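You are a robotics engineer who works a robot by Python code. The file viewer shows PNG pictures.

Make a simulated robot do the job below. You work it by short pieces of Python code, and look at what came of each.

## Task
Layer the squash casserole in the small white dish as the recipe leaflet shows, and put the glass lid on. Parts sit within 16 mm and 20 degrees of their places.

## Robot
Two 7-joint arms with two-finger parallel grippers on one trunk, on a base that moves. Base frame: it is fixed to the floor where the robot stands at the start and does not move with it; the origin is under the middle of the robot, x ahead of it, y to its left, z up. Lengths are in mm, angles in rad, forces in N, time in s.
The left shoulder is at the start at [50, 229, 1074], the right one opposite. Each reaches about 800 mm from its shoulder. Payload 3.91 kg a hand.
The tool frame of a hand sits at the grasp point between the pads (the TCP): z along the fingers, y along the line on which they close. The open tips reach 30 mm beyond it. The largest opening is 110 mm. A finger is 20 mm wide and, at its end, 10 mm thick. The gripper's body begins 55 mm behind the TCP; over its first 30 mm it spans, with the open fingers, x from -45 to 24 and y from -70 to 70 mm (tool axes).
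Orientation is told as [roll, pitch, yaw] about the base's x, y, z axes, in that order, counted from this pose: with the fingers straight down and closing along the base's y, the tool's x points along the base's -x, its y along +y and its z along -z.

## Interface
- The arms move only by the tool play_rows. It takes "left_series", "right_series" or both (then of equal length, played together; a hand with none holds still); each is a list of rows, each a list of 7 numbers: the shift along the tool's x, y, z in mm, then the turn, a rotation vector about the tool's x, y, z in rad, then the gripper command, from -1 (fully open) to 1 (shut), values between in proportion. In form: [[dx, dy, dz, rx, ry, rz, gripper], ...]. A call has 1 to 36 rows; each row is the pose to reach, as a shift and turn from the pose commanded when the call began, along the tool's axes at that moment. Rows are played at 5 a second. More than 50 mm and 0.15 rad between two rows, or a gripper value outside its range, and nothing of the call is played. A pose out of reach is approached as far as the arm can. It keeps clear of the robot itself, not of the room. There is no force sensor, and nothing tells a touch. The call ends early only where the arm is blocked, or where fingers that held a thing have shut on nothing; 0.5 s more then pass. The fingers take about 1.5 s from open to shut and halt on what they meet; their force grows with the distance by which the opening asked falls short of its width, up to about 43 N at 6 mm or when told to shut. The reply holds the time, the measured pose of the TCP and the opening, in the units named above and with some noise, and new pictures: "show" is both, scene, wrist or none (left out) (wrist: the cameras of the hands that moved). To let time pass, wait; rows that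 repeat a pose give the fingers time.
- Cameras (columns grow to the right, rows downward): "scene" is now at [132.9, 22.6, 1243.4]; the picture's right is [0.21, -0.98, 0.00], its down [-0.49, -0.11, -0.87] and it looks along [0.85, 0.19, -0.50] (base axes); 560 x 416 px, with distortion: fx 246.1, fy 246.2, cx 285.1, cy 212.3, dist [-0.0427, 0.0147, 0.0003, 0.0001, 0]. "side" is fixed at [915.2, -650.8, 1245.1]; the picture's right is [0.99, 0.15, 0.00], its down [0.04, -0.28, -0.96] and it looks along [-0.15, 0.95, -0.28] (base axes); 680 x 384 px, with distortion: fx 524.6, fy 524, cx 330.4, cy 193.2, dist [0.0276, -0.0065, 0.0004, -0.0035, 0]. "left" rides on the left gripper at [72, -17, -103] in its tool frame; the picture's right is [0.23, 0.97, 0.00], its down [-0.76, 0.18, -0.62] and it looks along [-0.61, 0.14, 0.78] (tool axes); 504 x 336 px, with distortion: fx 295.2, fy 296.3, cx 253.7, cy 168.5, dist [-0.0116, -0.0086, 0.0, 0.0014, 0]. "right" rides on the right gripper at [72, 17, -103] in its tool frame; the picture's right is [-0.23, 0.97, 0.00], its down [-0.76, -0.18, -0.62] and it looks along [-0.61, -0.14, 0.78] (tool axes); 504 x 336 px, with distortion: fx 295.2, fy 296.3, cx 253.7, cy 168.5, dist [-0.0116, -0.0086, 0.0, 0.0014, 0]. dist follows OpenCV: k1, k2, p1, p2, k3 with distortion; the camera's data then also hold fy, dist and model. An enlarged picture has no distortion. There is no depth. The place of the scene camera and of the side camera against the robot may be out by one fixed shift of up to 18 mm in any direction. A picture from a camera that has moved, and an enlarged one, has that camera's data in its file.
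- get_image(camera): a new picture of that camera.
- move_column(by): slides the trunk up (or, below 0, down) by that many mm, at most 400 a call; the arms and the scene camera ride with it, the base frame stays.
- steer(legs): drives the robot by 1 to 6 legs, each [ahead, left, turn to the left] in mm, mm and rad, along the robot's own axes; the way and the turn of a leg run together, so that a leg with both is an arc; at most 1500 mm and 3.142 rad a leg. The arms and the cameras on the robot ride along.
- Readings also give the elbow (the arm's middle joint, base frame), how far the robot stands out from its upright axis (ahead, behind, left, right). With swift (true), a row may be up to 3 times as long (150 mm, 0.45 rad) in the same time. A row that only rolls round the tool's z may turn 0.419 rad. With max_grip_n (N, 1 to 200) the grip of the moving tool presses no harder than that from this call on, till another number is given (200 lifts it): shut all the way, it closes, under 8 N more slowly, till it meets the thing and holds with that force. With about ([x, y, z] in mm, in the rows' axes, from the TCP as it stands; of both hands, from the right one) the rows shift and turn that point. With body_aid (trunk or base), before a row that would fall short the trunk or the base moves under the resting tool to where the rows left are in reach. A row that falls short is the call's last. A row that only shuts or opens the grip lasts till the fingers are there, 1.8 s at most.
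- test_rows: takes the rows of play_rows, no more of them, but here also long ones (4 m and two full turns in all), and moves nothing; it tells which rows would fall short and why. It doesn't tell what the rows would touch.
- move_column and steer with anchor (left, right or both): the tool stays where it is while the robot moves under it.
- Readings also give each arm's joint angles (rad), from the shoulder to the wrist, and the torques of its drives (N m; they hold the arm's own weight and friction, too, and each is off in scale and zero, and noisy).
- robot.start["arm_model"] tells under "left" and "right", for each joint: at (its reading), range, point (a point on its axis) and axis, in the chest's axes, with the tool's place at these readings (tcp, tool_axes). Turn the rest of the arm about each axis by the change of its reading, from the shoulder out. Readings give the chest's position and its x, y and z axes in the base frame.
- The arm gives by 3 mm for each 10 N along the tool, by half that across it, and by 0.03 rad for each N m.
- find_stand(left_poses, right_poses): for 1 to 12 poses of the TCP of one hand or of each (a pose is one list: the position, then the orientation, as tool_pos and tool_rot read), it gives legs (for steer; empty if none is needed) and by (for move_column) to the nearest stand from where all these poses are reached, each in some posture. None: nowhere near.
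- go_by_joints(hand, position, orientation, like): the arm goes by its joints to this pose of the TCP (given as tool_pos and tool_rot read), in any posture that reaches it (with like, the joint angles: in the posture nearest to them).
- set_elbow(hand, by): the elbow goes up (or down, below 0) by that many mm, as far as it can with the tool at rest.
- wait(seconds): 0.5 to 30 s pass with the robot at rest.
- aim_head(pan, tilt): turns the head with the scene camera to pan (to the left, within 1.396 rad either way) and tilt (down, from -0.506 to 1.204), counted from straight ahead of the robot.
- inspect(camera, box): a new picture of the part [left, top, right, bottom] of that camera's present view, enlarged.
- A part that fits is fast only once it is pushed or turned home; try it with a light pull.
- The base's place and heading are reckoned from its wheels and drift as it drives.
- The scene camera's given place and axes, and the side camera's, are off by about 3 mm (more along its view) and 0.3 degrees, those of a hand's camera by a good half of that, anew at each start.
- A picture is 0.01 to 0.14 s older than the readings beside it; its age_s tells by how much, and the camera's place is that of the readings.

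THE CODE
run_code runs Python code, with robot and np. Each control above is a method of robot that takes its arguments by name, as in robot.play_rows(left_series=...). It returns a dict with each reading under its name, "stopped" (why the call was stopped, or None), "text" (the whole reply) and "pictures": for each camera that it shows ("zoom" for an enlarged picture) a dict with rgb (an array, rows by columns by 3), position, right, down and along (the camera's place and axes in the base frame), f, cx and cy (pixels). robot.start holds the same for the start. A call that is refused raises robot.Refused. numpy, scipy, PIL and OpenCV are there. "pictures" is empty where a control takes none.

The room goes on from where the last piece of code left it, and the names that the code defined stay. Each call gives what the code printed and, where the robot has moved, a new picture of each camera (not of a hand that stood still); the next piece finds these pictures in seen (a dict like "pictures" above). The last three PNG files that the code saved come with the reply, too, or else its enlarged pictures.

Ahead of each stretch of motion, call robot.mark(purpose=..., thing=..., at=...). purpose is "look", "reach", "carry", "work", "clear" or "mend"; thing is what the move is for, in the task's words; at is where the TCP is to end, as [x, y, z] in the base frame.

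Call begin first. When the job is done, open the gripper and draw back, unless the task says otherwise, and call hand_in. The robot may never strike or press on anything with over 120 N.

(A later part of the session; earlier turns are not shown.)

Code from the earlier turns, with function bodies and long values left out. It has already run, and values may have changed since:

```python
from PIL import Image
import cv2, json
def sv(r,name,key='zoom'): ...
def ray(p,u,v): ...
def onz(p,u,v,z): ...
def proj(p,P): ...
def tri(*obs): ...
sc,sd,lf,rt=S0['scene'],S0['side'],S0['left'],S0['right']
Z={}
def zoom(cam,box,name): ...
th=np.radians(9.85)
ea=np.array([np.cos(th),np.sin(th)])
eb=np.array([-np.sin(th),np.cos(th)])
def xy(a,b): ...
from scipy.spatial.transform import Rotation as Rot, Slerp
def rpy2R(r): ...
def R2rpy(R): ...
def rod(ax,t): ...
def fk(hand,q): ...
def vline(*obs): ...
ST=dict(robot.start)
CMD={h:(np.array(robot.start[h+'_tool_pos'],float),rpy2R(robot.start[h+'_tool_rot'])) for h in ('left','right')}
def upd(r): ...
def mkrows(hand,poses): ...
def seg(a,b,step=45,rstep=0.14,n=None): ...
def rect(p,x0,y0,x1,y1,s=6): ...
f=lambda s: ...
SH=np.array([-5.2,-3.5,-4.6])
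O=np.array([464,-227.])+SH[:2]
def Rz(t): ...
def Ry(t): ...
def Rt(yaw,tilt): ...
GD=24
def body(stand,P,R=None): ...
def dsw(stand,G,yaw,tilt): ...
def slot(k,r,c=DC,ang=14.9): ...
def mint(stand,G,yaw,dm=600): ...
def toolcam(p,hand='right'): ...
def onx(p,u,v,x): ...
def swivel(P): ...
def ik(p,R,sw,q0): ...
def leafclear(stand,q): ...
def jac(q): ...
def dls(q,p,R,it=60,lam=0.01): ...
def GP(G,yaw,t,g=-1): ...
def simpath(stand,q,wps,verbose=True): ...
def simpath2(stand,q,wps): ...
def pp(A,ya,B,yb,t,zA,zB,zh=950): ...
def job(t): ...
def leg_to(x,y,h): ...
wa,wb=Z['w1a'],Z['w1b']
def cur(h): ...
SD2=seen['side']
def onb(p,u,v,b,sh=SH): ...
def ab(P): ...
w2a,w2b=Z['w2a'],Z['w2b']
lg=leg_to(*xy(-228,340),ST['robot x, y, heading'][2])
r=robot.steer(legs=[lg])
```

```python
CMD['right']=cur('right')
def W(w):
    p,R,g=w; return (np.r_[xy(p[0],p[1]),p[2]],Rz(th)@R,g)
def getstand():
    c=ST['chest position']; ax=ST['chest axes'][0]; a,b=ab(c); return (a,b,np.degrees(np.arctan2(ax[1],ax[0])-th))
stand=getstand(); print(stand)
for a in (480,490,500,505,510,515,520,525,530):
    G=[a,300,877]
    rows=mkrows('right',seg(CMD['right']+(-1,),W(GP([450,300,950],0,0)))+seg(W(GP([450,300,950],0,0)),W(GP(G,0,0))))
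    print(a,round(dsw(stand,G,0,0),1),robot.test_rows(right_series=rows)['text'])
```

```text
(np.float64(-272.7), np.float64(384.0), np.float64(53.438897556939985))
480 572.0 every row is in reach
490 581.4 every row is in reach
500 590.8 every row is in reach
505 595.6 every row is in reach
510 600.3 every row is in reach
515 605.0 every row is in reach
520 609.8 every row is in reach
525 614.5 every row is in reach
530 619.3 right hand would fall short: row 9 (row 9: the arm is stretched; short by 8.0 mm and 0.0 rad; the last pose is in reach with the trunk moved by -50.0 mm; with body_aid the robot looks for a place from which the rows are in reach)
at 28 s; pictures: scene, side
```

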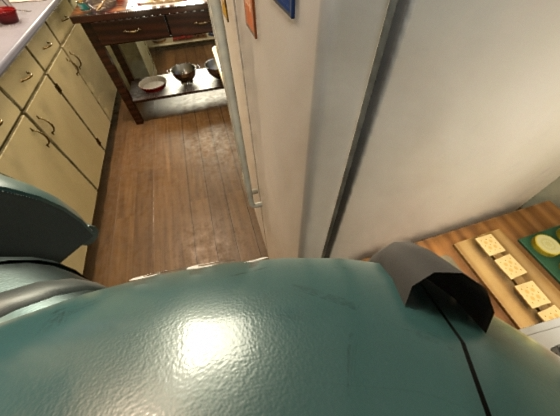

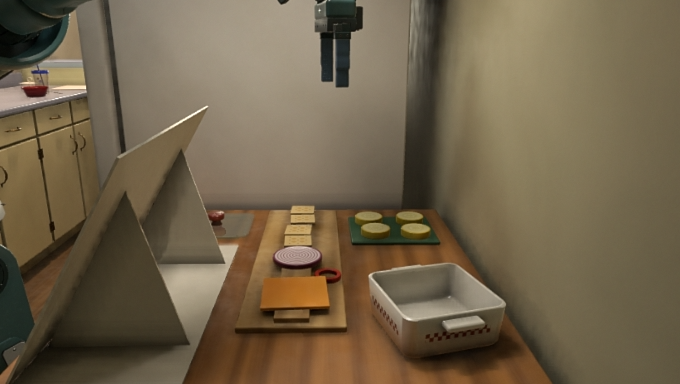

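```python
def gw(w): return 1-2*w/110.
GRIP=[-1.0]
def curT():
    p,R=cur('right'); d=p[:2]-O; return (np.array([d@ea,d@eb,p[2]]),Rz(-th)@R,GRIP[0])
def showG():
    p,R,g=curT(); G=p+R[:,2]*GD; yaw=np.degrees(np.arctan2(-R[0,1],R[1,1])); d=np.array([np.cos(np.radians(yaw)),np.sin(np.radians(yaw)),0])
    q=ST['right_joint angles']; s=getstand()
    print('t',ST['t'],'G',G.round(1),'yaw %.1f tilt %.1f roll %.1f'%(yaw,np.degrees(np.arcsin(R[:,2]@d)),np.degrees(np.arcsin(R[2,1]))),'w',ST['right_grip_width'],'stop',ST['stopped'])
    print('  q',q,'sw',round(swivel(fk('right',q)[2])),'clear',leafclear(s,q)[0],'stand',np.round(s,1),'chestz',ST['chest position'][2],'tau',ST['right_joint torques'])
def path(wps,blend=25):
    """wps: [(pose,step)], rounded corners, eased ends; returns row poses in table frame"""
    P=[curT()]+[w for w,s in wps]; dense=[P[0]]; tt=[0]
    for a,b,(w,s) in zip(P[:-1],P[1:],wps):
        dur=max(np.linalg.norm(b[0]-a[0])/s,np.linalg.norm(Rot.from_matrix(b[1]@a[1].T).as_rotvec())/0.13,0.3)
        dense+=seg(a,b,n=40); tt+=list(tt[-1]+dur*np.arange(1,41)/40)
    tt=np.array(tt); Rr=P[0][1]
    X=np.array([np.r_[p,Rot.from_matrix(R@Rr.T).as_rotvec(),g] for p,R,g in dense])
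    hw=0.7; n=int(np.ceil(tt[-1]+2*hw)); out=[]
    for t in -hw+(tt[-1]+2*hw)*np.arange(1,n+1)/n:
        ts=t+np.linspace(-hw,hw,15); x=np.array([np.interp(ts,tt,X[:,k]).mean() for k in range(7)])
        out.append((x[:3],Rot.from_rotvec(x[3:6]).as_matrix()@Rr,float(np.clip(x[6],-1,1))))
    return out
def check(poses):
    s=getstand(); q=np.array(ST['right_joint angles']); mc=999; me=0; mq=0; dz=ST['chest position'][2]-1282
    for p,R,g in poses:
        qn,e=dls(q,*body(s,p-[0,0,dz],R),it=25); mq=max(mq,abs(qn-q).max()); q=qn; mc=min(mc,leafclear(s,q)[0]+dz); me=max(me,e)
    P=fk('right',q)[2]
    print('sim rows',len(poses),'q',q.round(2),'clear',round(mc),'err',round(me,1),'dq',round(mq,2),'d',np.linalg.norm(P[5]-P[1]).round(0))
    return mc,me
def play(poses,minclear=85,dry=False,show=None):
    mc,me=check(poses); CMD['right']=cur('right'); rows=mkrows('right',[W(w) for w in poses])
    t=robot.test_rows(right_series=rows)['text']
    if dry or mc<minclear or 'every row' not in t: print('NOT PLAYED',t); assert dry; return None
    r=robot.play_rows(right_series=rows); upd(r); GRIP[0]=poses[-1][2]; showG(); assert r['stopped'] is None, r['text']; return r
def grip(g,n=None,rep=1):
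    kw={} if n is None else dict(max_grip_n=n)
    r=robot.play_rows(right_series=[[0,0,0,0,0,0,float(g)]]*rep,**kw); upd(r); GRIP[0]=g; showG(); return r
def mark(purpose,thing,w): robot.mark(purpose=purpose,thing=thing,at=[float(round(x,1)) for x in W(w)[0]])
def dirv(d): return np.array([np.cos(np.radians(d)),np.sin(np.radians(d))])
g1=np.array([476.4,491.1])+5*dirv(-30)
mark('reach','squash slice',GP([*g1,877],-30,0))
play(path([(GP([*g1,925],-30,0,gw(74)),42)]),dry=True)
print(dsw(getstand(),[*g1,878],-30,0))
```

```text
sim rows 8 q [ 1.5   0.81 -2.25  0.61  2.17 -1.14  1.14] clear 135 err 0.0 dq 0.2 d 594.0
NOT PLAYED every row is in reach
606.403809121264
at 28 s; pictures: scene, side
```

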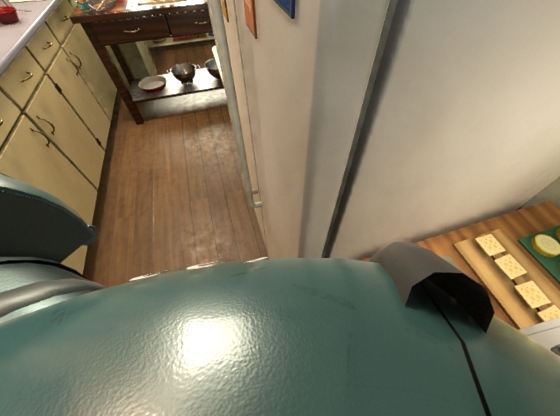

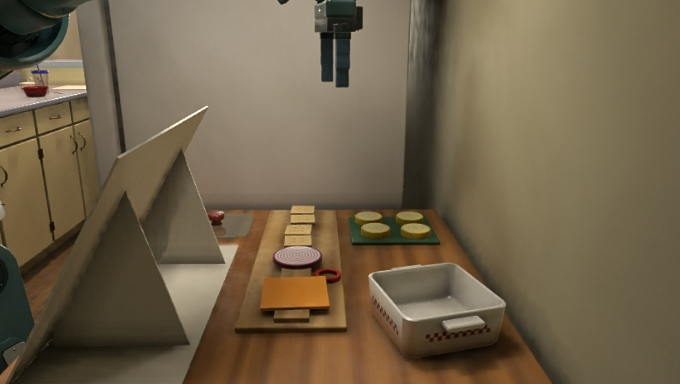

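```python
g1=np.array([476.4,491.1])+5*dirv(-40)
mark('reach','squash slice',GP([*g1,877],-40,0))
play(path([(GP([*g1,912],-40,0,gw(74)),42)]))
def TW(P):
    P=np.atleast_2d(np.array(P,float)); return np.c_[O+P[:,:1]*ea+P[:,1:2]*eb,P[:,2]]
def ortho(p,c,z,half=60,s=5,sh=np.zeros(3),grid=True,draw=None):
    """top view: up=+a, left=+b"""
    n=int(2*half*s); ii,jj=np.meshgrid(np.arange(n),np.arange(n),indexing='ij')
    Pt=np.c_[(c[0]+half-ii/s).ravel(),(c[1]+half-jj/s).ravel(),np.full(n*n,z)]
    Pw=TW(Pt)-sh; uv=proj(p,Pw); uv[(Pw-p['position'])@p['along']<0.5*np.linalg.norm(Pw-p['position'],axis=1)]=-9
    uv=uv.reshape(n,n,2).astype(np.float32); im=cv2.remap(p['rgb'],uv[...,0],uv[...,1],cv2.INTER_CUBIC)
    px=lambda a,b:(int(round((c[1]+half-b)*s)),int(round((c[0]+half-a)*s)))
    if grid:
        for a in range(int(np.ceil((c[0]-half)/20))*20,int(c[0]+half),20):
            cv2.putText(im,str(a),(2,px(a,0)[1]+4),0,0.4,(0,255,255),1)
            for b in range(int(np.ceil((c[1]-half)/20))*20,int(c[1]+half),20):
                cv2.drawMarker(im,px(a,b),(0,255,255),0,5,1); cv2.putText(im,str(b),(px(0,b)[0]-12,10),0,0.4,(0,255,255),1)
    for poly in draw or []: cv2.polylines(im,[np.array([px(*q[:2]) for q in poly])],True,(255,0,255),1,cv2.LINE_AA)
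    return im
def circ(c,r,z=0): t=np.linspace(0,2*np.pi,60); return np.c_[c[0]+r*np.cos(t),c[1]+r*np.sin(t),np.full(60,z)]
def sqr(c,h,ang,z=0,rc=0):
    pts=[]
    for k in range(4):
        cc=np.array(c[:2])+(h-rc)*np.sqrt(2)*dirv(ang+45+90*k)
        pts+=[np.r_[cc+rc*dirv(ang+90*k+t),z] for t in np.linspace(0,90,8)]
    return np.array(pts)
def over(p,polys,sh=np.zeros(3),k=1):
    im=cv2.resize(p['rgb'],None,fx=k,fy=k,interpolation=cv2.INTER_CUBIC)
    for P in polys: cv2.polylines(im,[np.round(((proj(p,TW(P)-sh)+.5)*k-.5)*16).astype(np.int32)],True,(255,0,255),1,cv2.LINE_AA,4)
    return im
def fingers():
    p,R,g=curT(); w=ST['right_grip_width']/2
    return [np.array([p+R@np.array([x,s*y,30]) for x,y in[(10,w),(10,w+9),(-10,w+9),(-10,w)]]) for s in(1,-1)]
def save(name,*ims):
    h=max(i.shape[0] for i in ims); Image.fromarray(np.hstack([np.pad(i,((0,h-i.shape[0]),(0,0),(0,0))) for i in ims])).save(name+'.png')
def snap(cam,box=None):
    r=robot.get_image(camera=cam) if box is None else robot.inspect(camera=cam,box=[int(x) for x in box])
    return r['pictures'][cam if box is None else 'zoom']
SHS=SH+np.r_[-1*ea+10*eb,0]
def sidezoom(P,w=60):
    u,v=proj(sd,TW(P)-SHS)[0]; h=w*384/680; return snap('side',[u-w,max(0,v-h),u+w,min(384,v+h)])
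w3=snap('right'); print(w3['position'],ST['right_tool_pos'],toolcam(w3)['position'],toolcam(snap('right'))['position'])
s3=sidezoom([476,491,895],57)
SQ=dict(c=(476.4,491.1),a=(468.9,562.9),d=(555.8,488.4),b=(554.7,564.7))
save('o',ortho(w3,(490,490),882,70,5,draw=[circ(c,28.8) for c in SQ.values()]+fingers()),over(s3,fingers()+[circ(c,28.8,882) for c in SQ.values()],SHS))
```

```text
sim rows 9 q [ 1.46  0.79 -2.24  0.57  2.2  -1.12  1.3 ] clear 128 err 0.0 dq 0.2 d 596.0
t 29.9 G [480.2 487.8 913.6] yaw -40.0 tilt 0.1 roll -0.1 w 75.2 stop None
  q [1.419, 0.824, -2.049, 0.6, 2.019, -1.161, 1.34] sw 31 clear 122.0 stand [-272.8  383.9   53.4] chestz 1283.4 tau [14.57, 1.76, 2.02, -1.67, 0.01, -0.04, 0.09]
[ 794.   382.7 1041.9] [848.5, 332.3, 937.6] [  72.33321406   16.0150114  -104.4046242 ] [  72.33321406   16.0150114  -104.4046242 ]
at 30 s; pictures: scene, right, side, o.png
```

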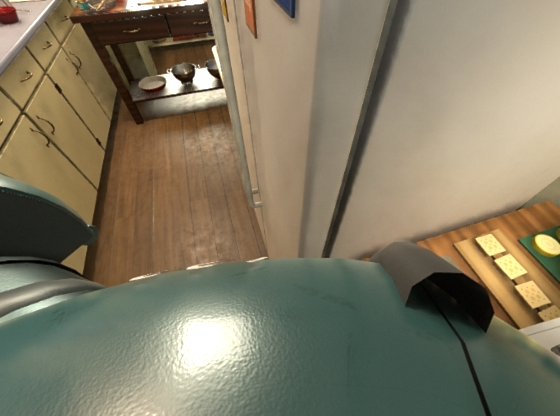

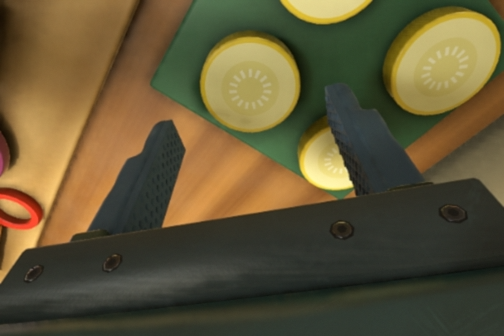

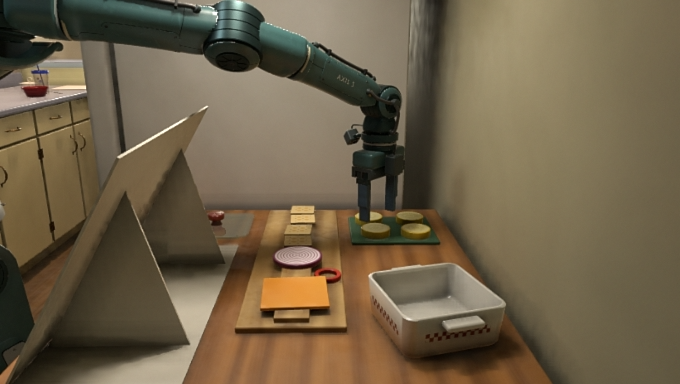

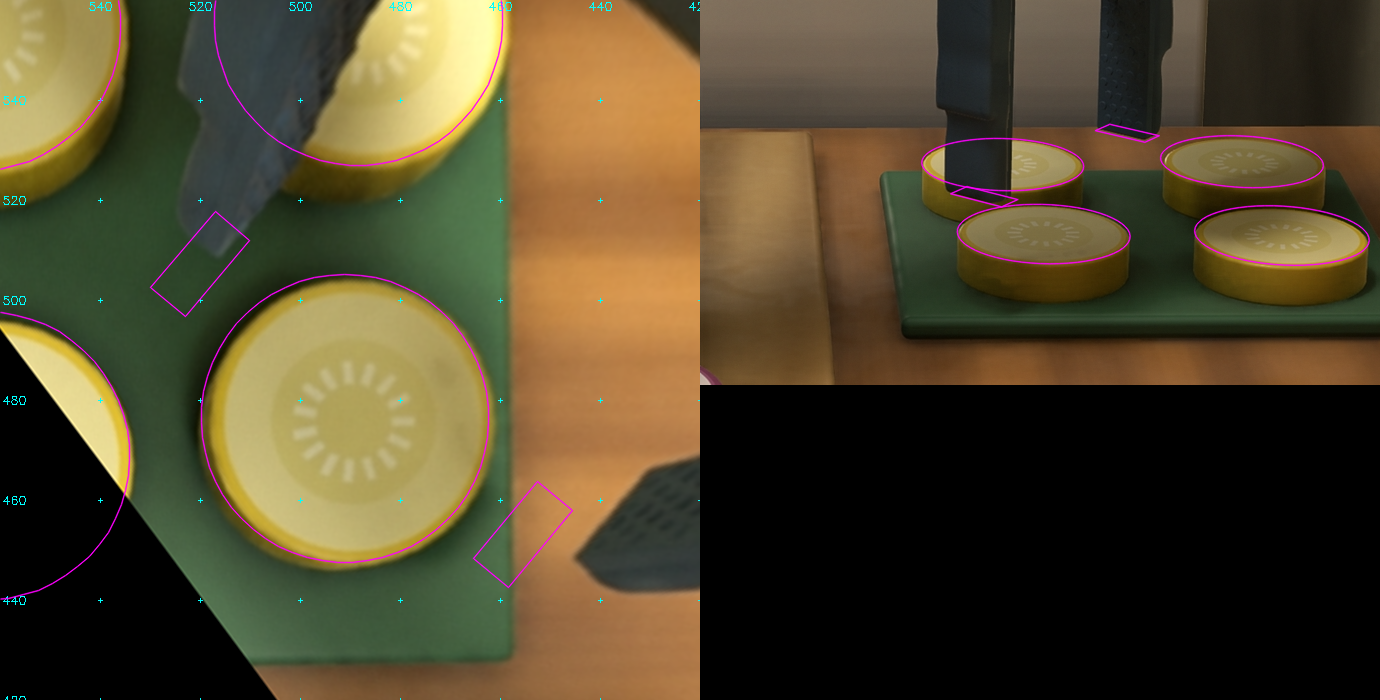

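```python
_R=rpy2R(robot.start['right_tool_rot'])
CT=dict(position=np.array([72.4,17.9,-103.]),right=np.array([-0.2266,0.974,0.]),down=np.array([-0.7618,-0.1776,-0.623]),along=np.array([-0.6068,-0.1409,0.7823]))
def wsnap(box=None):
    p=dict(snap('right',box)); P,R=cur('right')
    p['position']=P+R@CT['position']
    for k in('right','down','along'): p[k]=R@CT[k]
    return p
g1=np.array([476.4,491.5])+5*dirv(-40)
play(path([(GP([*g1,877.5],-40,0,gw(74)),16)]))
grip(1,15)
s3=sidezoom([476,491,885],57)
save('o',ortho(wsnap(),(480,490),882,55,5,draw=[circ(SQ['c'],28.8)]+fingers()),over(s3,fingers(),SHS))
```

```text
sim rows 4 q [ 1.28  0.72 -2.    0.38  2.09 -1.15  1.23] clear 92 err 0.1 dq 0.08 d 607.0
t 31.0 G [480.  488.6 879.1] yaw -40.0 tilt 0.1 roll 0.0 w 75.2 stop None
  q [1.297, 0.74, -1.995, 0.435, 2.056, -1.138, 1.262] sw 32 clear 95.0 stand [-272.7  383.9   53.4] chestz 1283.4 tau [13.87, 2.08, 1.78, -2.21, 0.17, -0.17, 0.0]
t 32.9 G [479.8 488.8 879.1] yaw -40.0 tilt 0.1 roll 0.0 w 55.1 stop None
  q [1.297, 0.74, -1.995, 0.435, 2.056, -1.138, 1.264] sw 32 clear 95.0 stand [-272.7  384.    53.4] chestz 1283.4 tau [14.53, 2.56, 1.54, -1.84, 0.05, -0.13, 0.08]
at 33 s; pictures: scene, right, side, o.png
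```

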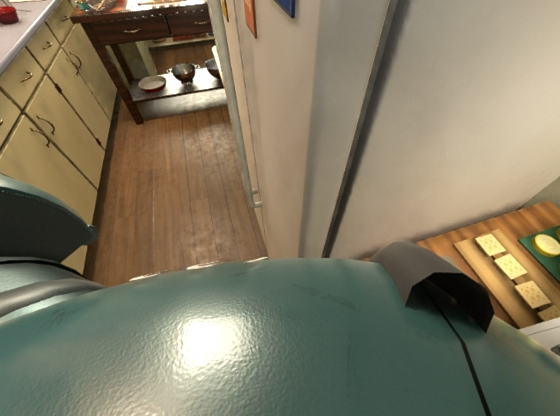

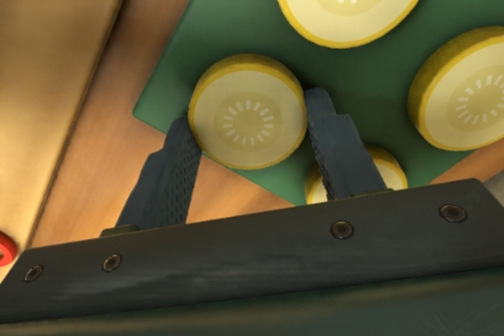

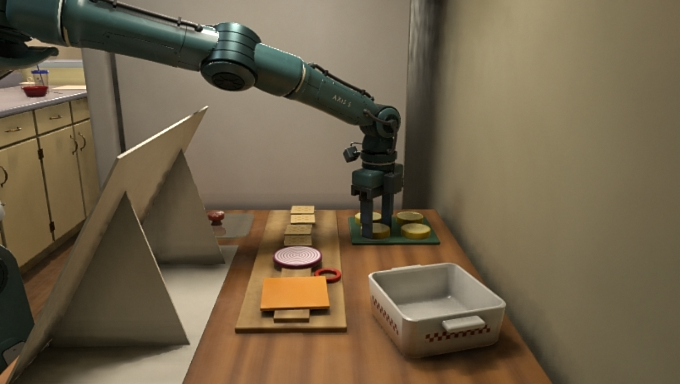

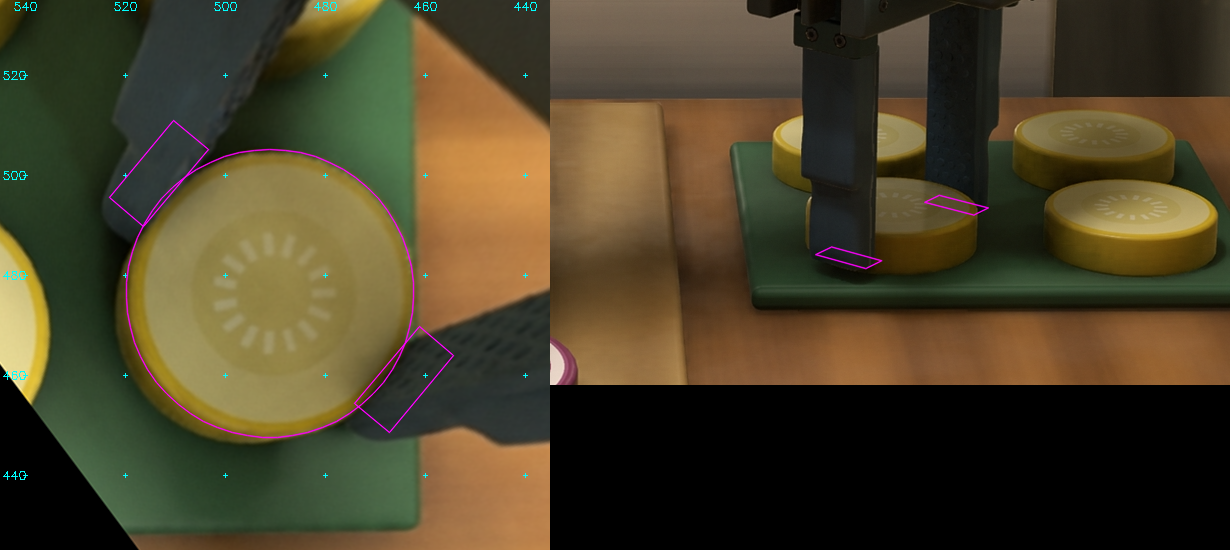

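```python
DC=np.array([524.,157.5]); DA=15.0
t1=DC+36*dirv(DA+135)
mark('carry','squash slice',GP([*t1,877],-30,0))
play(path([(GP([*g1,915],-40,0,1),22),(GP([g1[0]-5,g1[1]-50,948],-38,0,1),35),(GP([*t1,948],-30,0,1),40)]))
def dishmodel(c,ang,zr=915.5,ho=71,hi=66): return [sqr(c,ho,ang,zr,15),sqr(c,hi,ang,zr,10)]
w4=wsnap(); s4=sidezoom([*DC,915],95)
save('o',ortho(w4,DC,915.5,100,4,draw=dishmodel(DC,DA)+fingers()),over(s4,fingers()+dishmodel(DC,DA),SHS))
```

```text
sim rows 12 q [ 1.54  1.48 -2.1   0.81  1.98 -1.17  0.71] clear 101 err 0.1 dq 0.15 d 576.0
t 35.7 G [493.3 173.3 945.6] yaw -30.1 tilt -0.4 roll 0.1 w 55.1 stop None
  q [1.492, 1.478, -2.058, 0.801, 1.99, -1.173, 0.698] sw 30 clear 144.0 stand [-272.7  383.9   53.4] chestz 1283.4 tau [5.47, 0.55, 3.02, -1.71, 0.01, -0.08, 0.1]
at 36 s; pictures: scene, right, side, o.png
```

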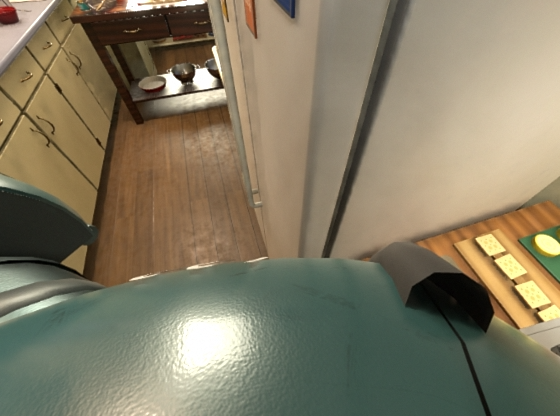

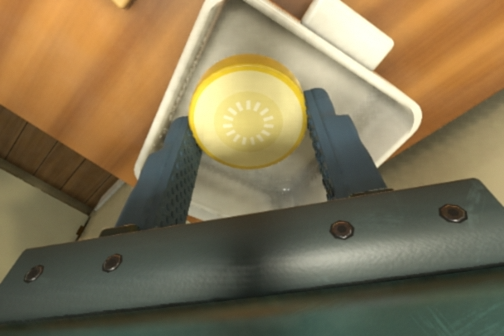

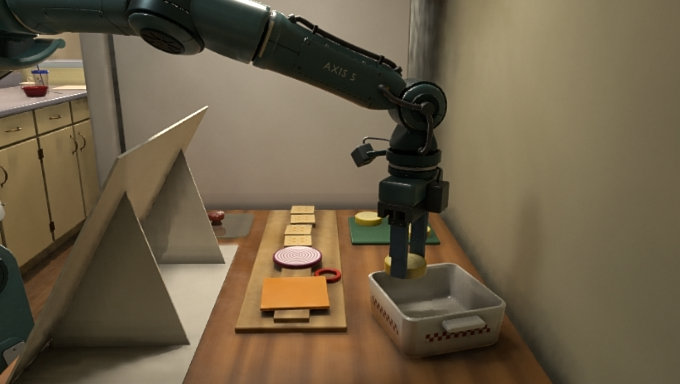

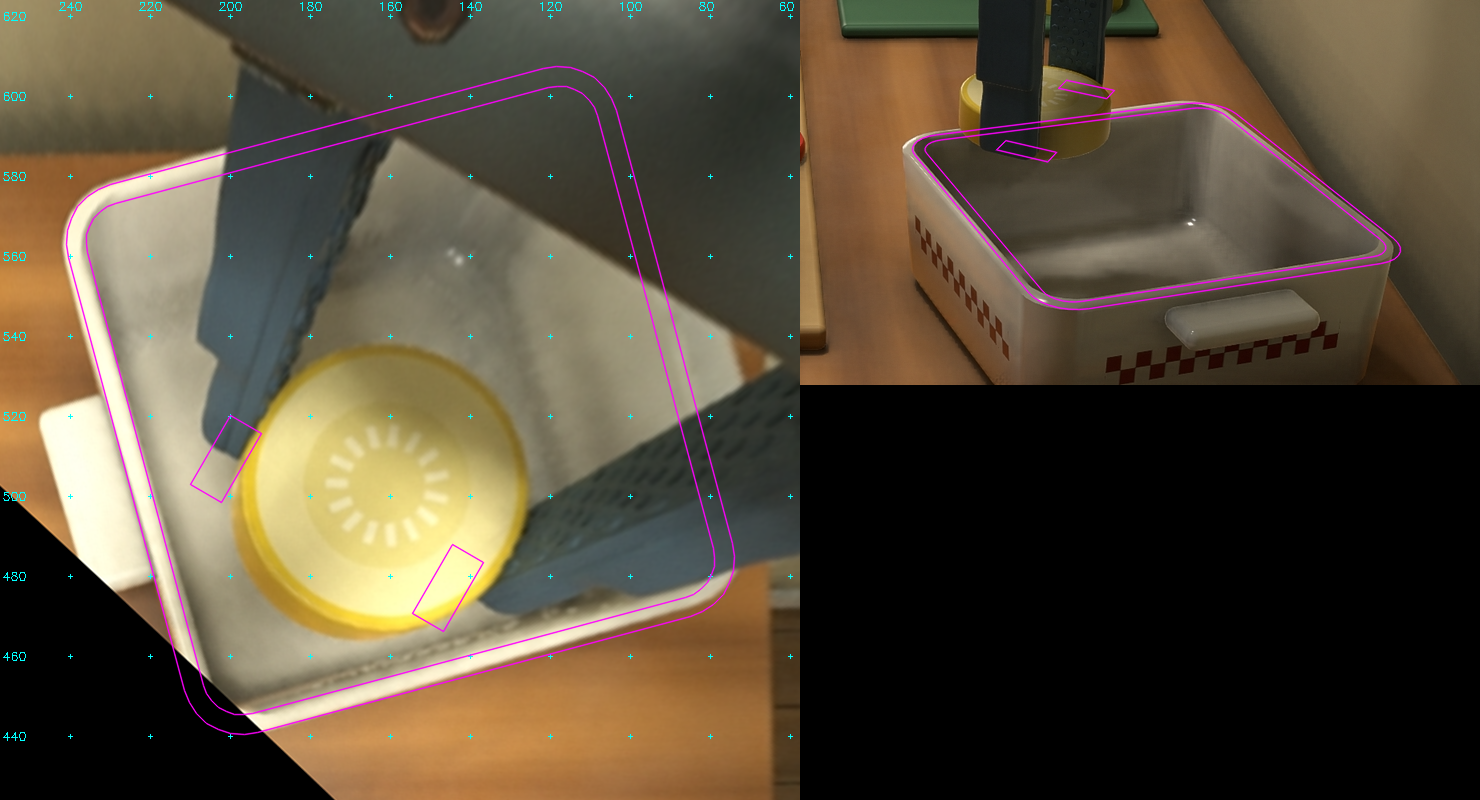

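```python
DC=np.array([525.2,157.3]); t1=DC+36.5*dirv(DA+135)
play(path([(GP([*(t1-3*dirv(150)),925],-30,0,1),16),(GP([*t1,878.5],-30,0,1),14)]))
SHD=SHS+np.r_[4*ea-1*eb,0]
w4=wsnap(); s4=sidezoom([*DC,900],80)
save('o',ortho(w4,DC,881,100,4,draw=[sqr(DC,66,DA,0,10),circ(DC+41.5*dirv(150),28.5)]+fingers()),over(s4,fingers()+dishmodel(DC,DA)+[sqr(DC,66,DA,866.5,10)],SHD))
```

```text
sim rows 7 q [ 1.18  1.3  -2.09  0.59  2.34 -1.03  0.55] clear 117 err 0.0 dq 0.06 d 595.0
t 37.6 G [494.4 176.4 878. ] yaw -30.2 tilt 0.3 roll -0.2 w 55.1 stop None
  q [1.169, 1.309, -2.058, 0.607, 2.295, -1.023, 0.572] sw 48 clear 117.0 stand [-272.7  383.9   53.4] chestz 1283.4 tau [6.01, 5.61, 1.85, -3.28, 0.19, -0.15, 0.03]
at 38 s; pictures: scene, right, side, o.png
```

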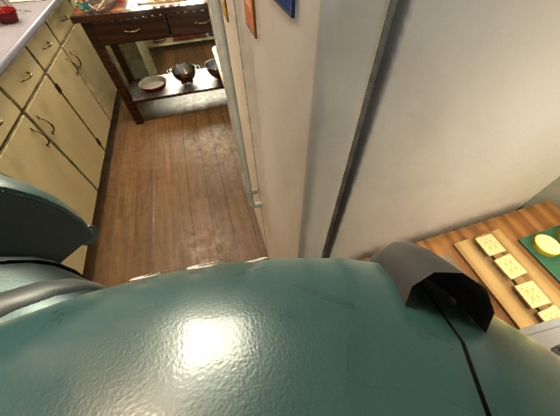

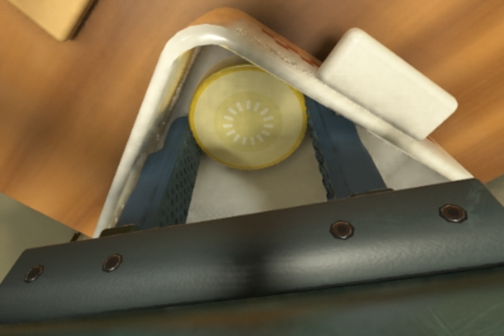

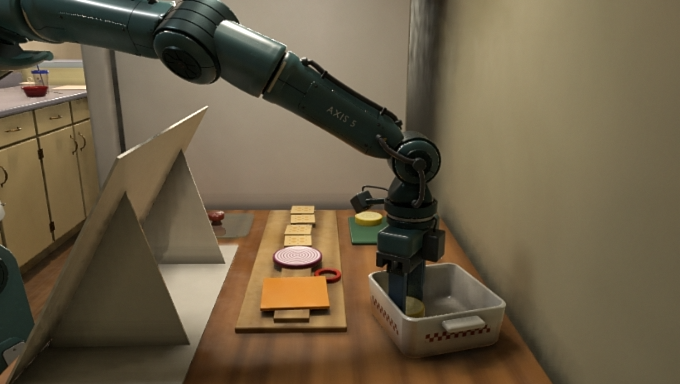

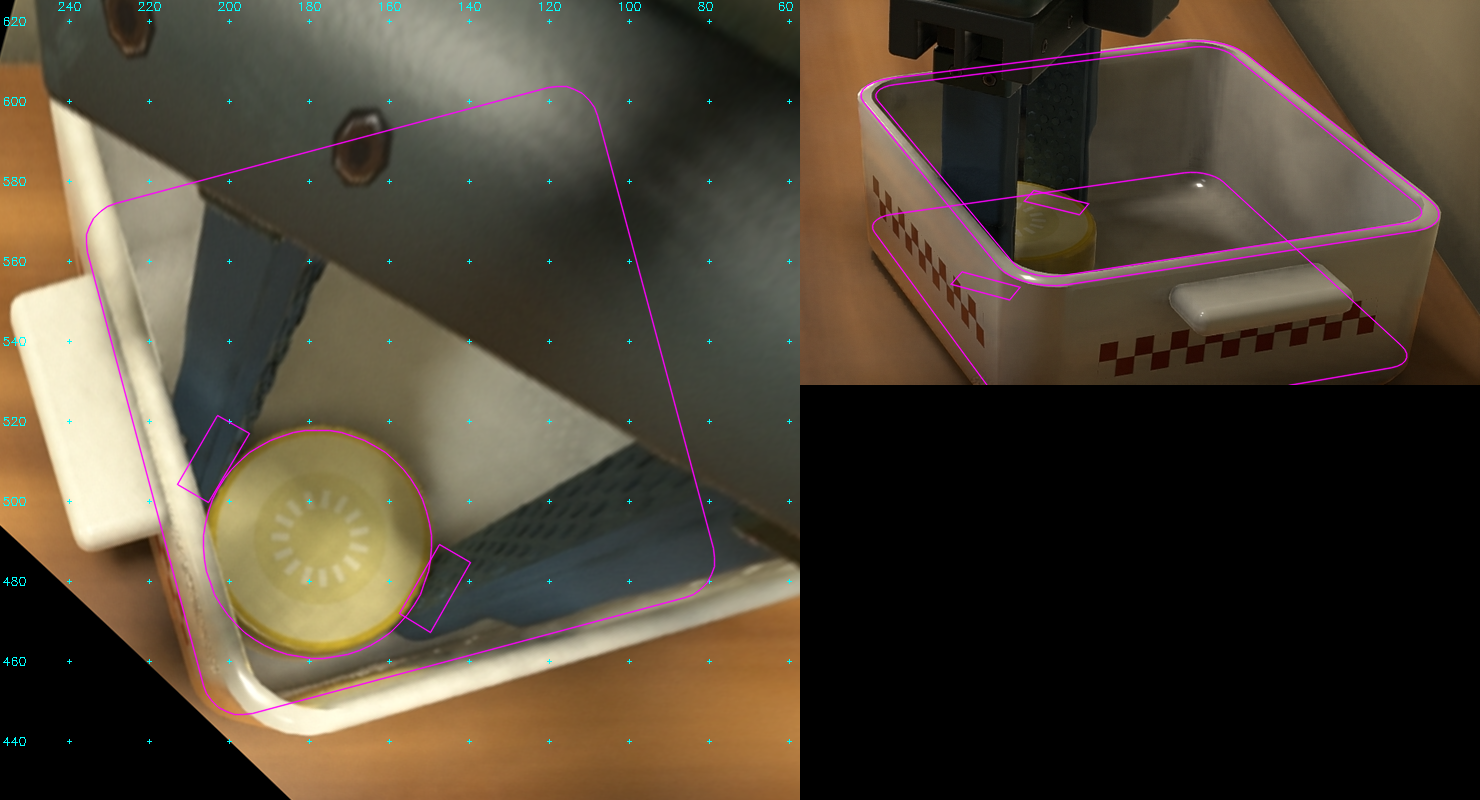

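```python
def nowG(): p,R,g=curT(); return p+R[:,2]*GD
G=nowG(); up=GP([G[0],G[1],950],-30,0,gw(60.5))
mark('clear','squash slice',up)
grip(gw(60.5))
play(path([(GP([G[0],G[1],895],-30,0,gw(60.5)),14),(up,28)]))
w4=wsnap(); s4=sidezoom([*DC,900],80)
save('o',ortho(w4,DC,881,100,4,draw=[sqr(DC,66,DA,0,10),circ(DC+41.5*dirv(150),28.5)]),over(s4,dishmodel(DC,DA)+[circ(DC+41.5*dirv(150),28.5,881)],SHD))
def go(*stands):
    legs=[]; keep=ST['robot x, y, heading']; c=ST['chest position']; ST['robot x, y, heading']=[c[0],c[1],np.radians(getstand()[2])+th]
    for a,b,h in stands:
        hh=ST['robot x, y, heading'][2] if h is None else np.radians(h)+th
        legs.append(leg_to(*xy(a,b),hh)); ST['robot x, y, heading']=[*xy(a,b),hh]
    ST['robot x, y, heading']=keep
    r=robot.steer(legs=legs); upd(r); print(np.round(legs,2)); showG(); return r
mark('reach','squash slice',GP([469,563,878],80,-8))
r=go((-279,398,70))
```

```text
t 37.9 G [495.4 174.9 877.7] yaw -30.2 tilt 0.5 roll -0.2 w 60.3 stop None
  q [1.168, 1.309, -2.058, 0.604, 2.297, -1.021, 0.572] sw 48 clear 117.0 stand [-272.4  383.9   53.4] chestz 1283.4 tau [6.38, 5.32, 1.79, -2.77, 0.12, -0.44, 0.04]
sim rows 5 q [ 1.5   1.48 -2.04  0.81  1.96 -1.18  0.71] clear 119 err 0.0 dq 0.11 d 577.0
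t 39.4 G [492.5 179.4 947.4] yaw -29.7 tilt -0.1 roll 0.1 w 60.8 stop None
  q [1.457, 1.487, -1.984, 0.834, 1.941, -1.182, 0.726] sw 28 clear 144.0 stand [-272.6  384.1   53.4] chestz 1283.4 tau [5.03, 1.15, 3.34, -1.76, 0.19, -0.25, -0.02]
[[ 9.25 12.26  0.29]]
t 40.9 G [511.9 424.2 947.6] yaw -12.7 tilt -0.2 roll 0.1 w 60.8 stop None
  q [1.456, 1.485, -1.984, 0.831, 1.943, -1.183, 0.724] sw 28 clear 146.0 stand [-278.6  397.5   70.4] chestz 1281.7 tau [5.46, 2.09, 3.49, -1.28, 0.18, -0.07, 0.0]
at 41 s; pictures: scene, right, left, side, o.png
```

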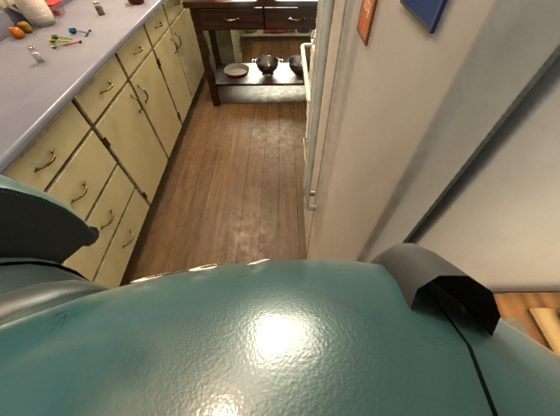

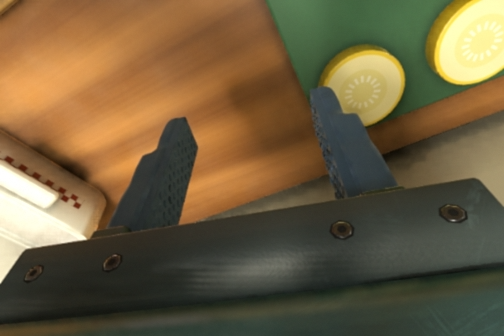

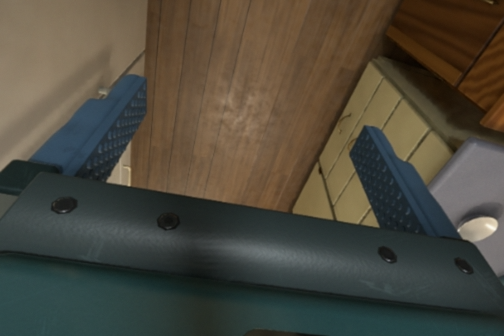

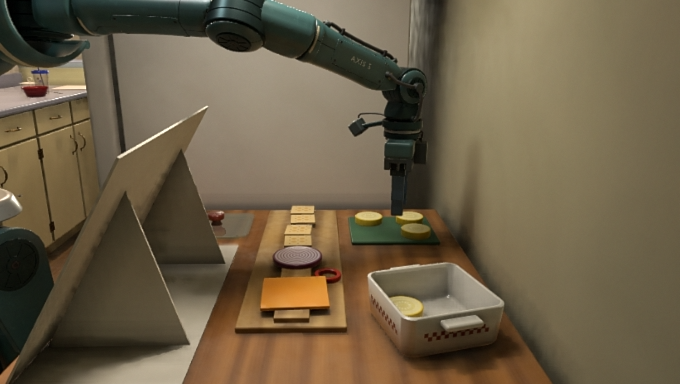

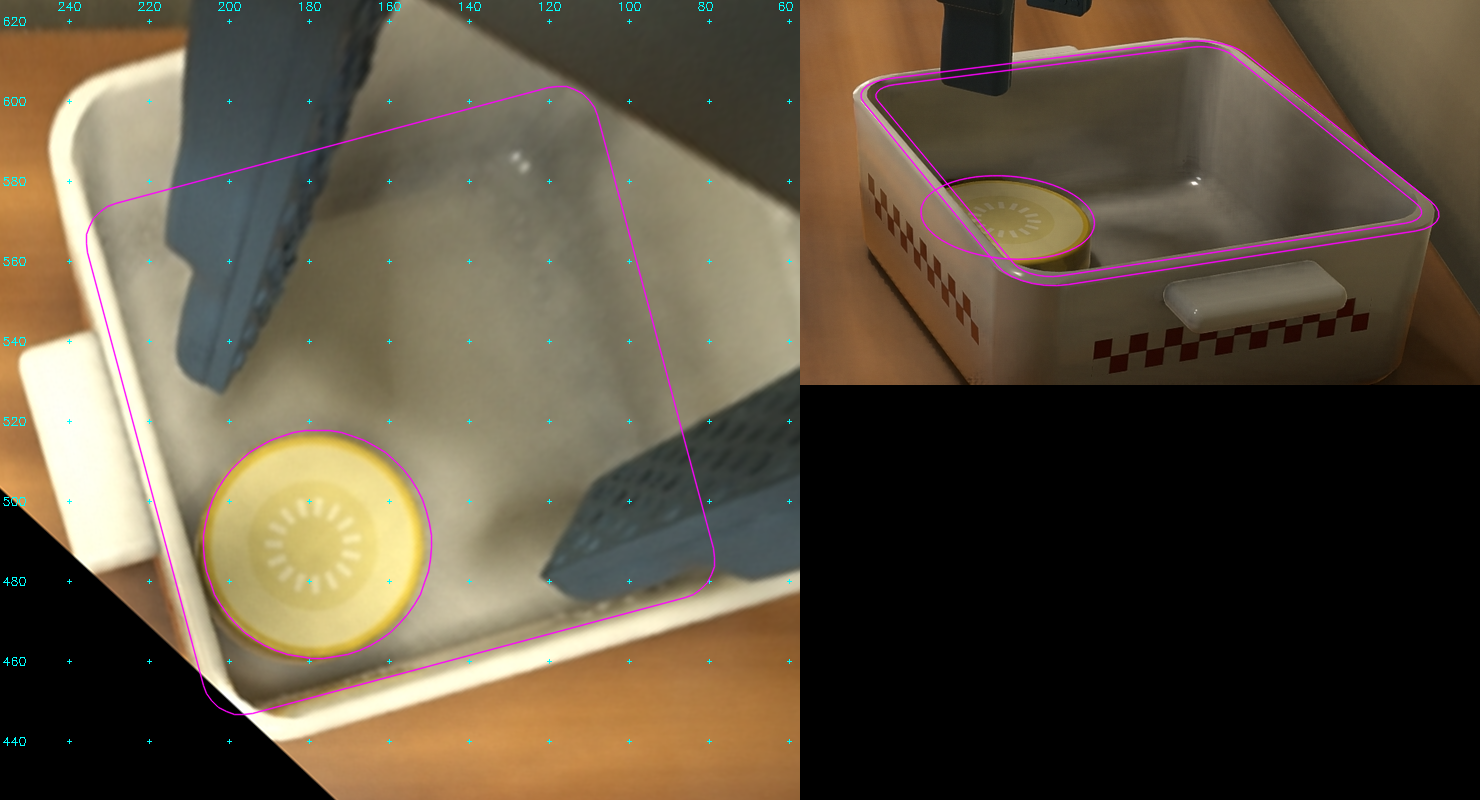

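```python
def unbody(s,p,R): M=Rz(np.radians(s[2])); return M@p+[s[0],s[1],1282],M@R
_c=GP(nowG()+[0,0,2.4],-12.7,0); CB=[body(getstand(),_c[0],_c[1])]
START=[None]
def startpose(k):
    pc,Rc=unbody(getstand(),*CB[0]); pm,Rm,g=curT(); return (pc+k*(pm-pc),Rc,g)
def move(wps,k=0.0,minclear=80,dry=False):
    st=startpose(k); P=[st]+[w for w,s in wps]; dense=[P[0]]; tt=[0]
    for a,b,(w,s) in zip(P[:-1],P[1:],wps):
        dur=max(np.linalg.norm(b[0]-a[0])/s,np.linalg.norm(Rot.from_matrix(b[1]@a[1].T).as_rotvec())/0.135,0.3)
        dense+=seg(a,b,n=40); tt+=list(tt[-1]+dur*np.arange(1,41)/40)
    tt=np.array(tt); Rr=P[0][1]
    X=np.array([np.r_[p,Rot.from_matrix(R@Rr.T).as_rotvec(),g] for p,R,g in dense])
    hw=0.7; n=int(np.ceil(tt[-1]+2*hw)); poses=[]
    for t in -hw+(tt[-1]+2*hw)*np.arange(1,n+1)/n:
        ts=t+np.linspace(-hw,hw,15); x=np.array([np.interp(ts,tt,X[:,j]).mean() for j in range(7)])
        poses.append((x[:3],Rot.from_rotvec(x[3:6]).as_matrix()@Rr,float(np.clip(x[6],-1,1))))
    mc,me=check(poses); CMD['right']=W(st)[:2]; rows=mkrows('right',[W(w) for w in poses])
    t=robot.test_rows(right_series=rows)['text']
    if dry or mc<minclear or 'every row' not in t: print('NOT PLAYED',t); assert dry; return None
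    r=robot.play_rows(right_series=rows); upd(r); GRIP[0]=poses[-1][2]
    pb,Rb=CB[0]; CB[0]=(pb+Rb@np.array(rows[-1][:3]),Rb@Rot.from_rotvec(rows[-1][3:6]).as_matrix())
    showG(); print('  m-c',(curT()[0]-startpose(0)[0]).round(1)); assert r['stopped'] is None, r['text']; return r
w5=wsnap(); print('sqd',ab(onz(w5,363,88,882)),'sqb',ab(onz(w5,481,42,882)))
dd=ab(onz(w5,363,88,882))-SQ['d']; print(dd)
g2=np.array(SQ['a'])+dd+4.5*dirv(80); print(dsw(getstand(),[*g2,878],80,-7))
mark('reach','squash slice',GP([*g2,878],80,-7))
move([(GP([*g2,914],80,-7,gw(72)),35)])
save('o',ortho(wsnap(),g2,882,60,5,draw=[circ(np.array(SQ['a'])+dd,28.5)]+fingers()))
```

```text
sqd [552.4 489.3] sqb [554.2 563.7]
[-3.4  0.9]
595.8558822066789
sim rows 14 q [ 1.38  1.12 -1.96  0.72  1.89 -1.24 -0.61] clear 128 err 0.1 dq 0.11 d 585.0
t 44.1 G [466.2 571.2 914. ] yaw 80.1 tilt -6.8 roll 0.2 w 73.0 stop None
  q [1.358, 1.107, -1.936, 0.702, 1.883, -1.244, -0.613] sw 29 clear 126.0 stand [-279.   397.8   70.4] chestz 1281.9 tau [10.23, 3.34, 2.42, -1.52, -0.11, -0.17, 0.08]
  m-c [ 0.5  2.2 -0. ]
at 44 s; pictures: scene, right, side, o.png
```

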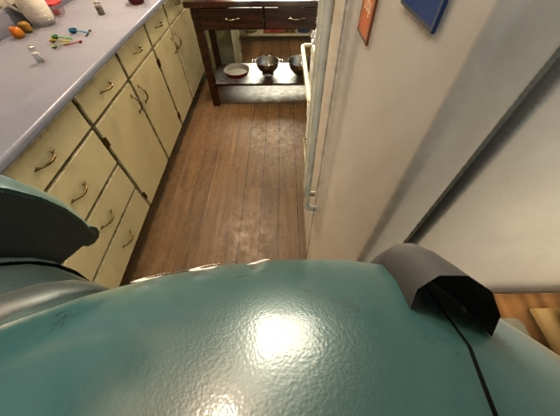

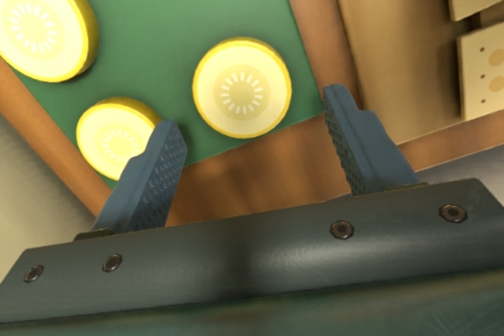

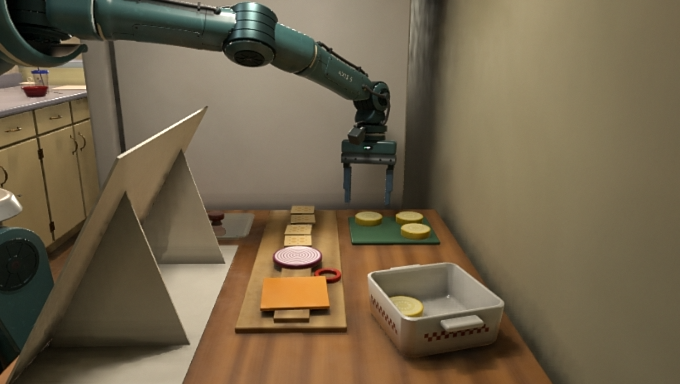

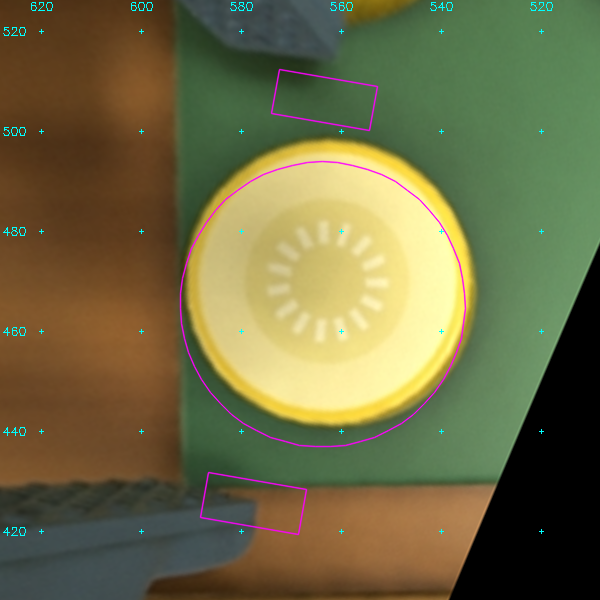

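```python
g2=np.array([469.7,562.8])+4.5*dirv(80)
move([(GP([*g2,900],80,-7,gw(72)),14),(GP([*g2,878.5],80,-7,gw(72)),14)],k=0.6)
grip(1,15)
s3=sidezoom([470,563,885],57)
save('o',ortho(wsnap(),g2,882,55,5,draw=[circ((469.7,562.8),28.5)]+fingers()),over(s3,fingers(),SHS))
```

```text
sim rows 5 q [ 1.23  1.02 -1.91  0.53  1.96 -1.2  -0.7 ] clear 105 err 0.1 dq 0.05 d 599.0
t 45.5 G [469.  567.6 877.8] yaw 80.0 tilt -6.9 roll 0.1 w 73.0 stop None
  q [1.222, 1.023, -1.89, 0.538, 1.953, -1.199, -0.698] sw 32 clear 104.0 stand [-278.9  397.9   70.4] chestz 1281.9 tau [10.32, 4.46, 2.11, -2.19, 0.07, -0.16, -0.01]
  m-c [-1.3  1.5 -0.7]
t 47.3 G [469.  567.4 877.5] yaw 80.0 tilt -6.9 roll 0.1 w 55.1 stop None
  q [1.22, 1.023, -1.888, 0.538, 1.953, -1.199, -0.698] sw 32 clear 104.0 stand [-279.   397.8   70.4] chestz 1281.9 tau [10.67, 4.13, 1.87, -2.01, -0.03, -0.26, 0.04]
at 47 s; pictures: scene, right, side, o.png
```

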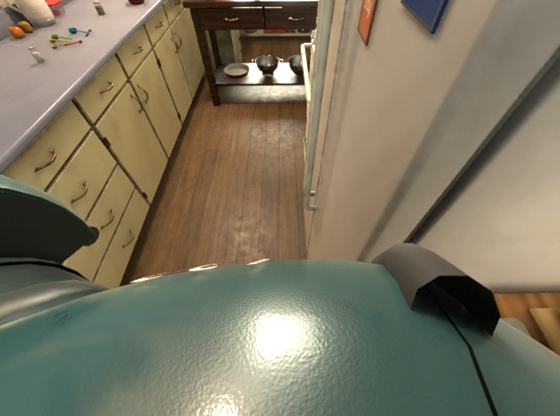

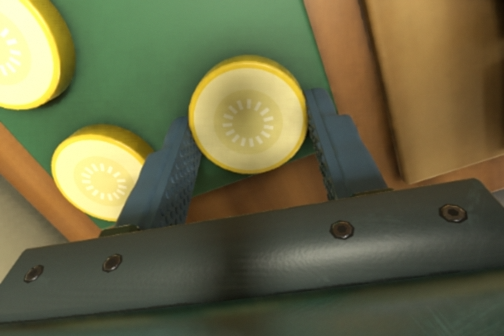

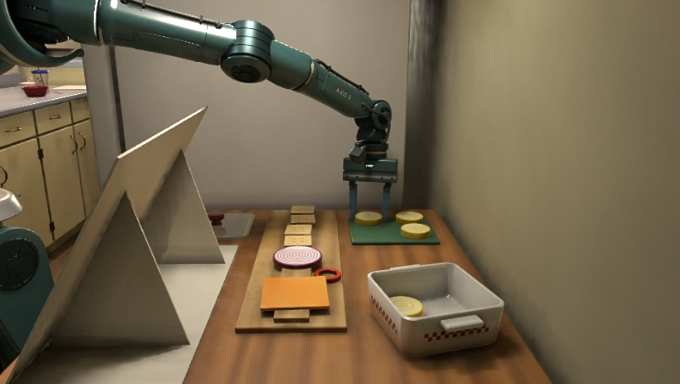

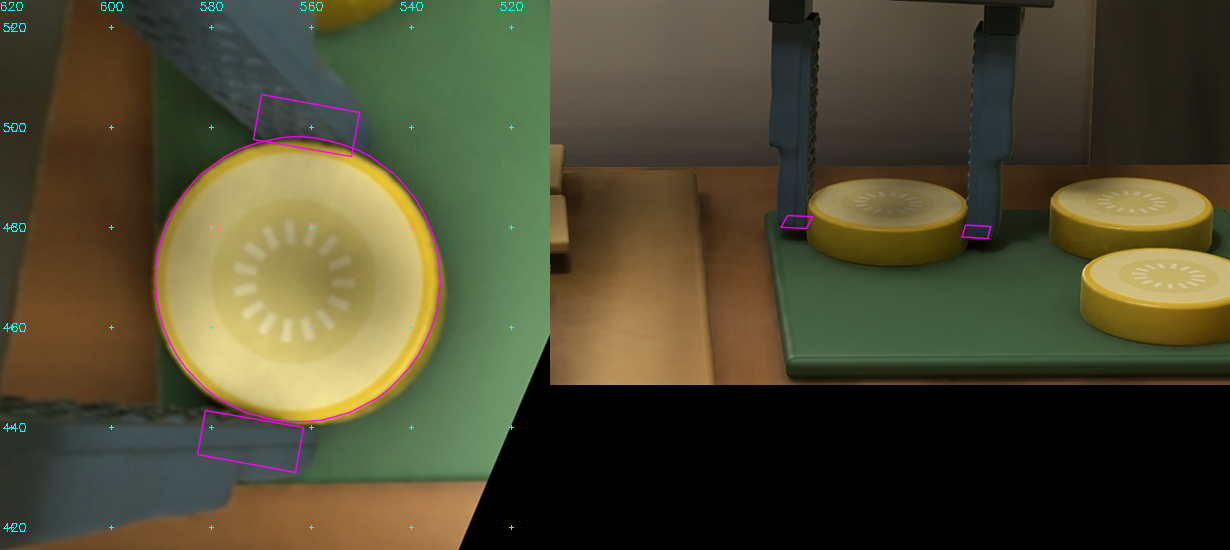

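```python
DC=np.array([523.8,158.2]); t2=DC+32*dirv(240)
mark('carry','squash slice',GP([*(DC+39*dirv(240)),876],60,-7))
move([(GP([*g2,910],80,-7,1),20),(GP([g2[0]+5,g2[1]-50,950],76,-7,1),35),(GP([t2[0],t2[1]+250,950],60,-7,1),42)])
s=getstand(); r=go((s[0]-1,s[1]-250,None))
def dishview(z=915.5,extra=[]):
    w4=wsnap(); s4=sidezoom([522,158,905],85)
    save('o',ortho(w4,DC,z,100,4,draw=dishmodel(DC,DA)+fingers()),ortho(w4,DC,880.5,100,4,draw=extra+[sqr(DC,66,DA,0,10)])); return w4,s4
w4,s4=dishview(extra=[circ(DC+41.5*dirv(150),28.5)])
```

```text
sim rows 9 q [ 1.4   1.49 -1.96  0.77  1.91 -1.29 -0.6 ] clear 109 err 0.0 dq 0.1 d 581.0
t 49.5 G [508.7 378.  948.4] yaw 60.0 tilt -6.9 roll 0.3 w 55.1 stop None
  q [1.353, 1.484, -1.92, 0.742, 1.927, -1.285, -0.618] sw 30 clear 144.0 stand [-278.6  397.7   70.4] chestz 1283.6 tau [4.9, 2.95, 2.76, -1.95, -0.02, -0.25, 0.02]
  m-c [ 0.6 -2.5 -1.6]
[[-235.91  -82.79    0.  ]]
t 51.7 G [506.4 125.7 948.5] yaw 59.7 tilt -7.0 roll 0.1 w 55.1 stop None
  q [1.353, 1.482, -1.92, 0.742, 1.923, -1.285, -0.616] sw 30 clear 143.0 stand [-281.1  148.6   70.1] chestz 1282.8 tau [5.25, 3.72, 2.99, -1.75, 0.03, -0.25, 0.05]
at 52 s; pictures: scene, right, left, side, o.png
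```

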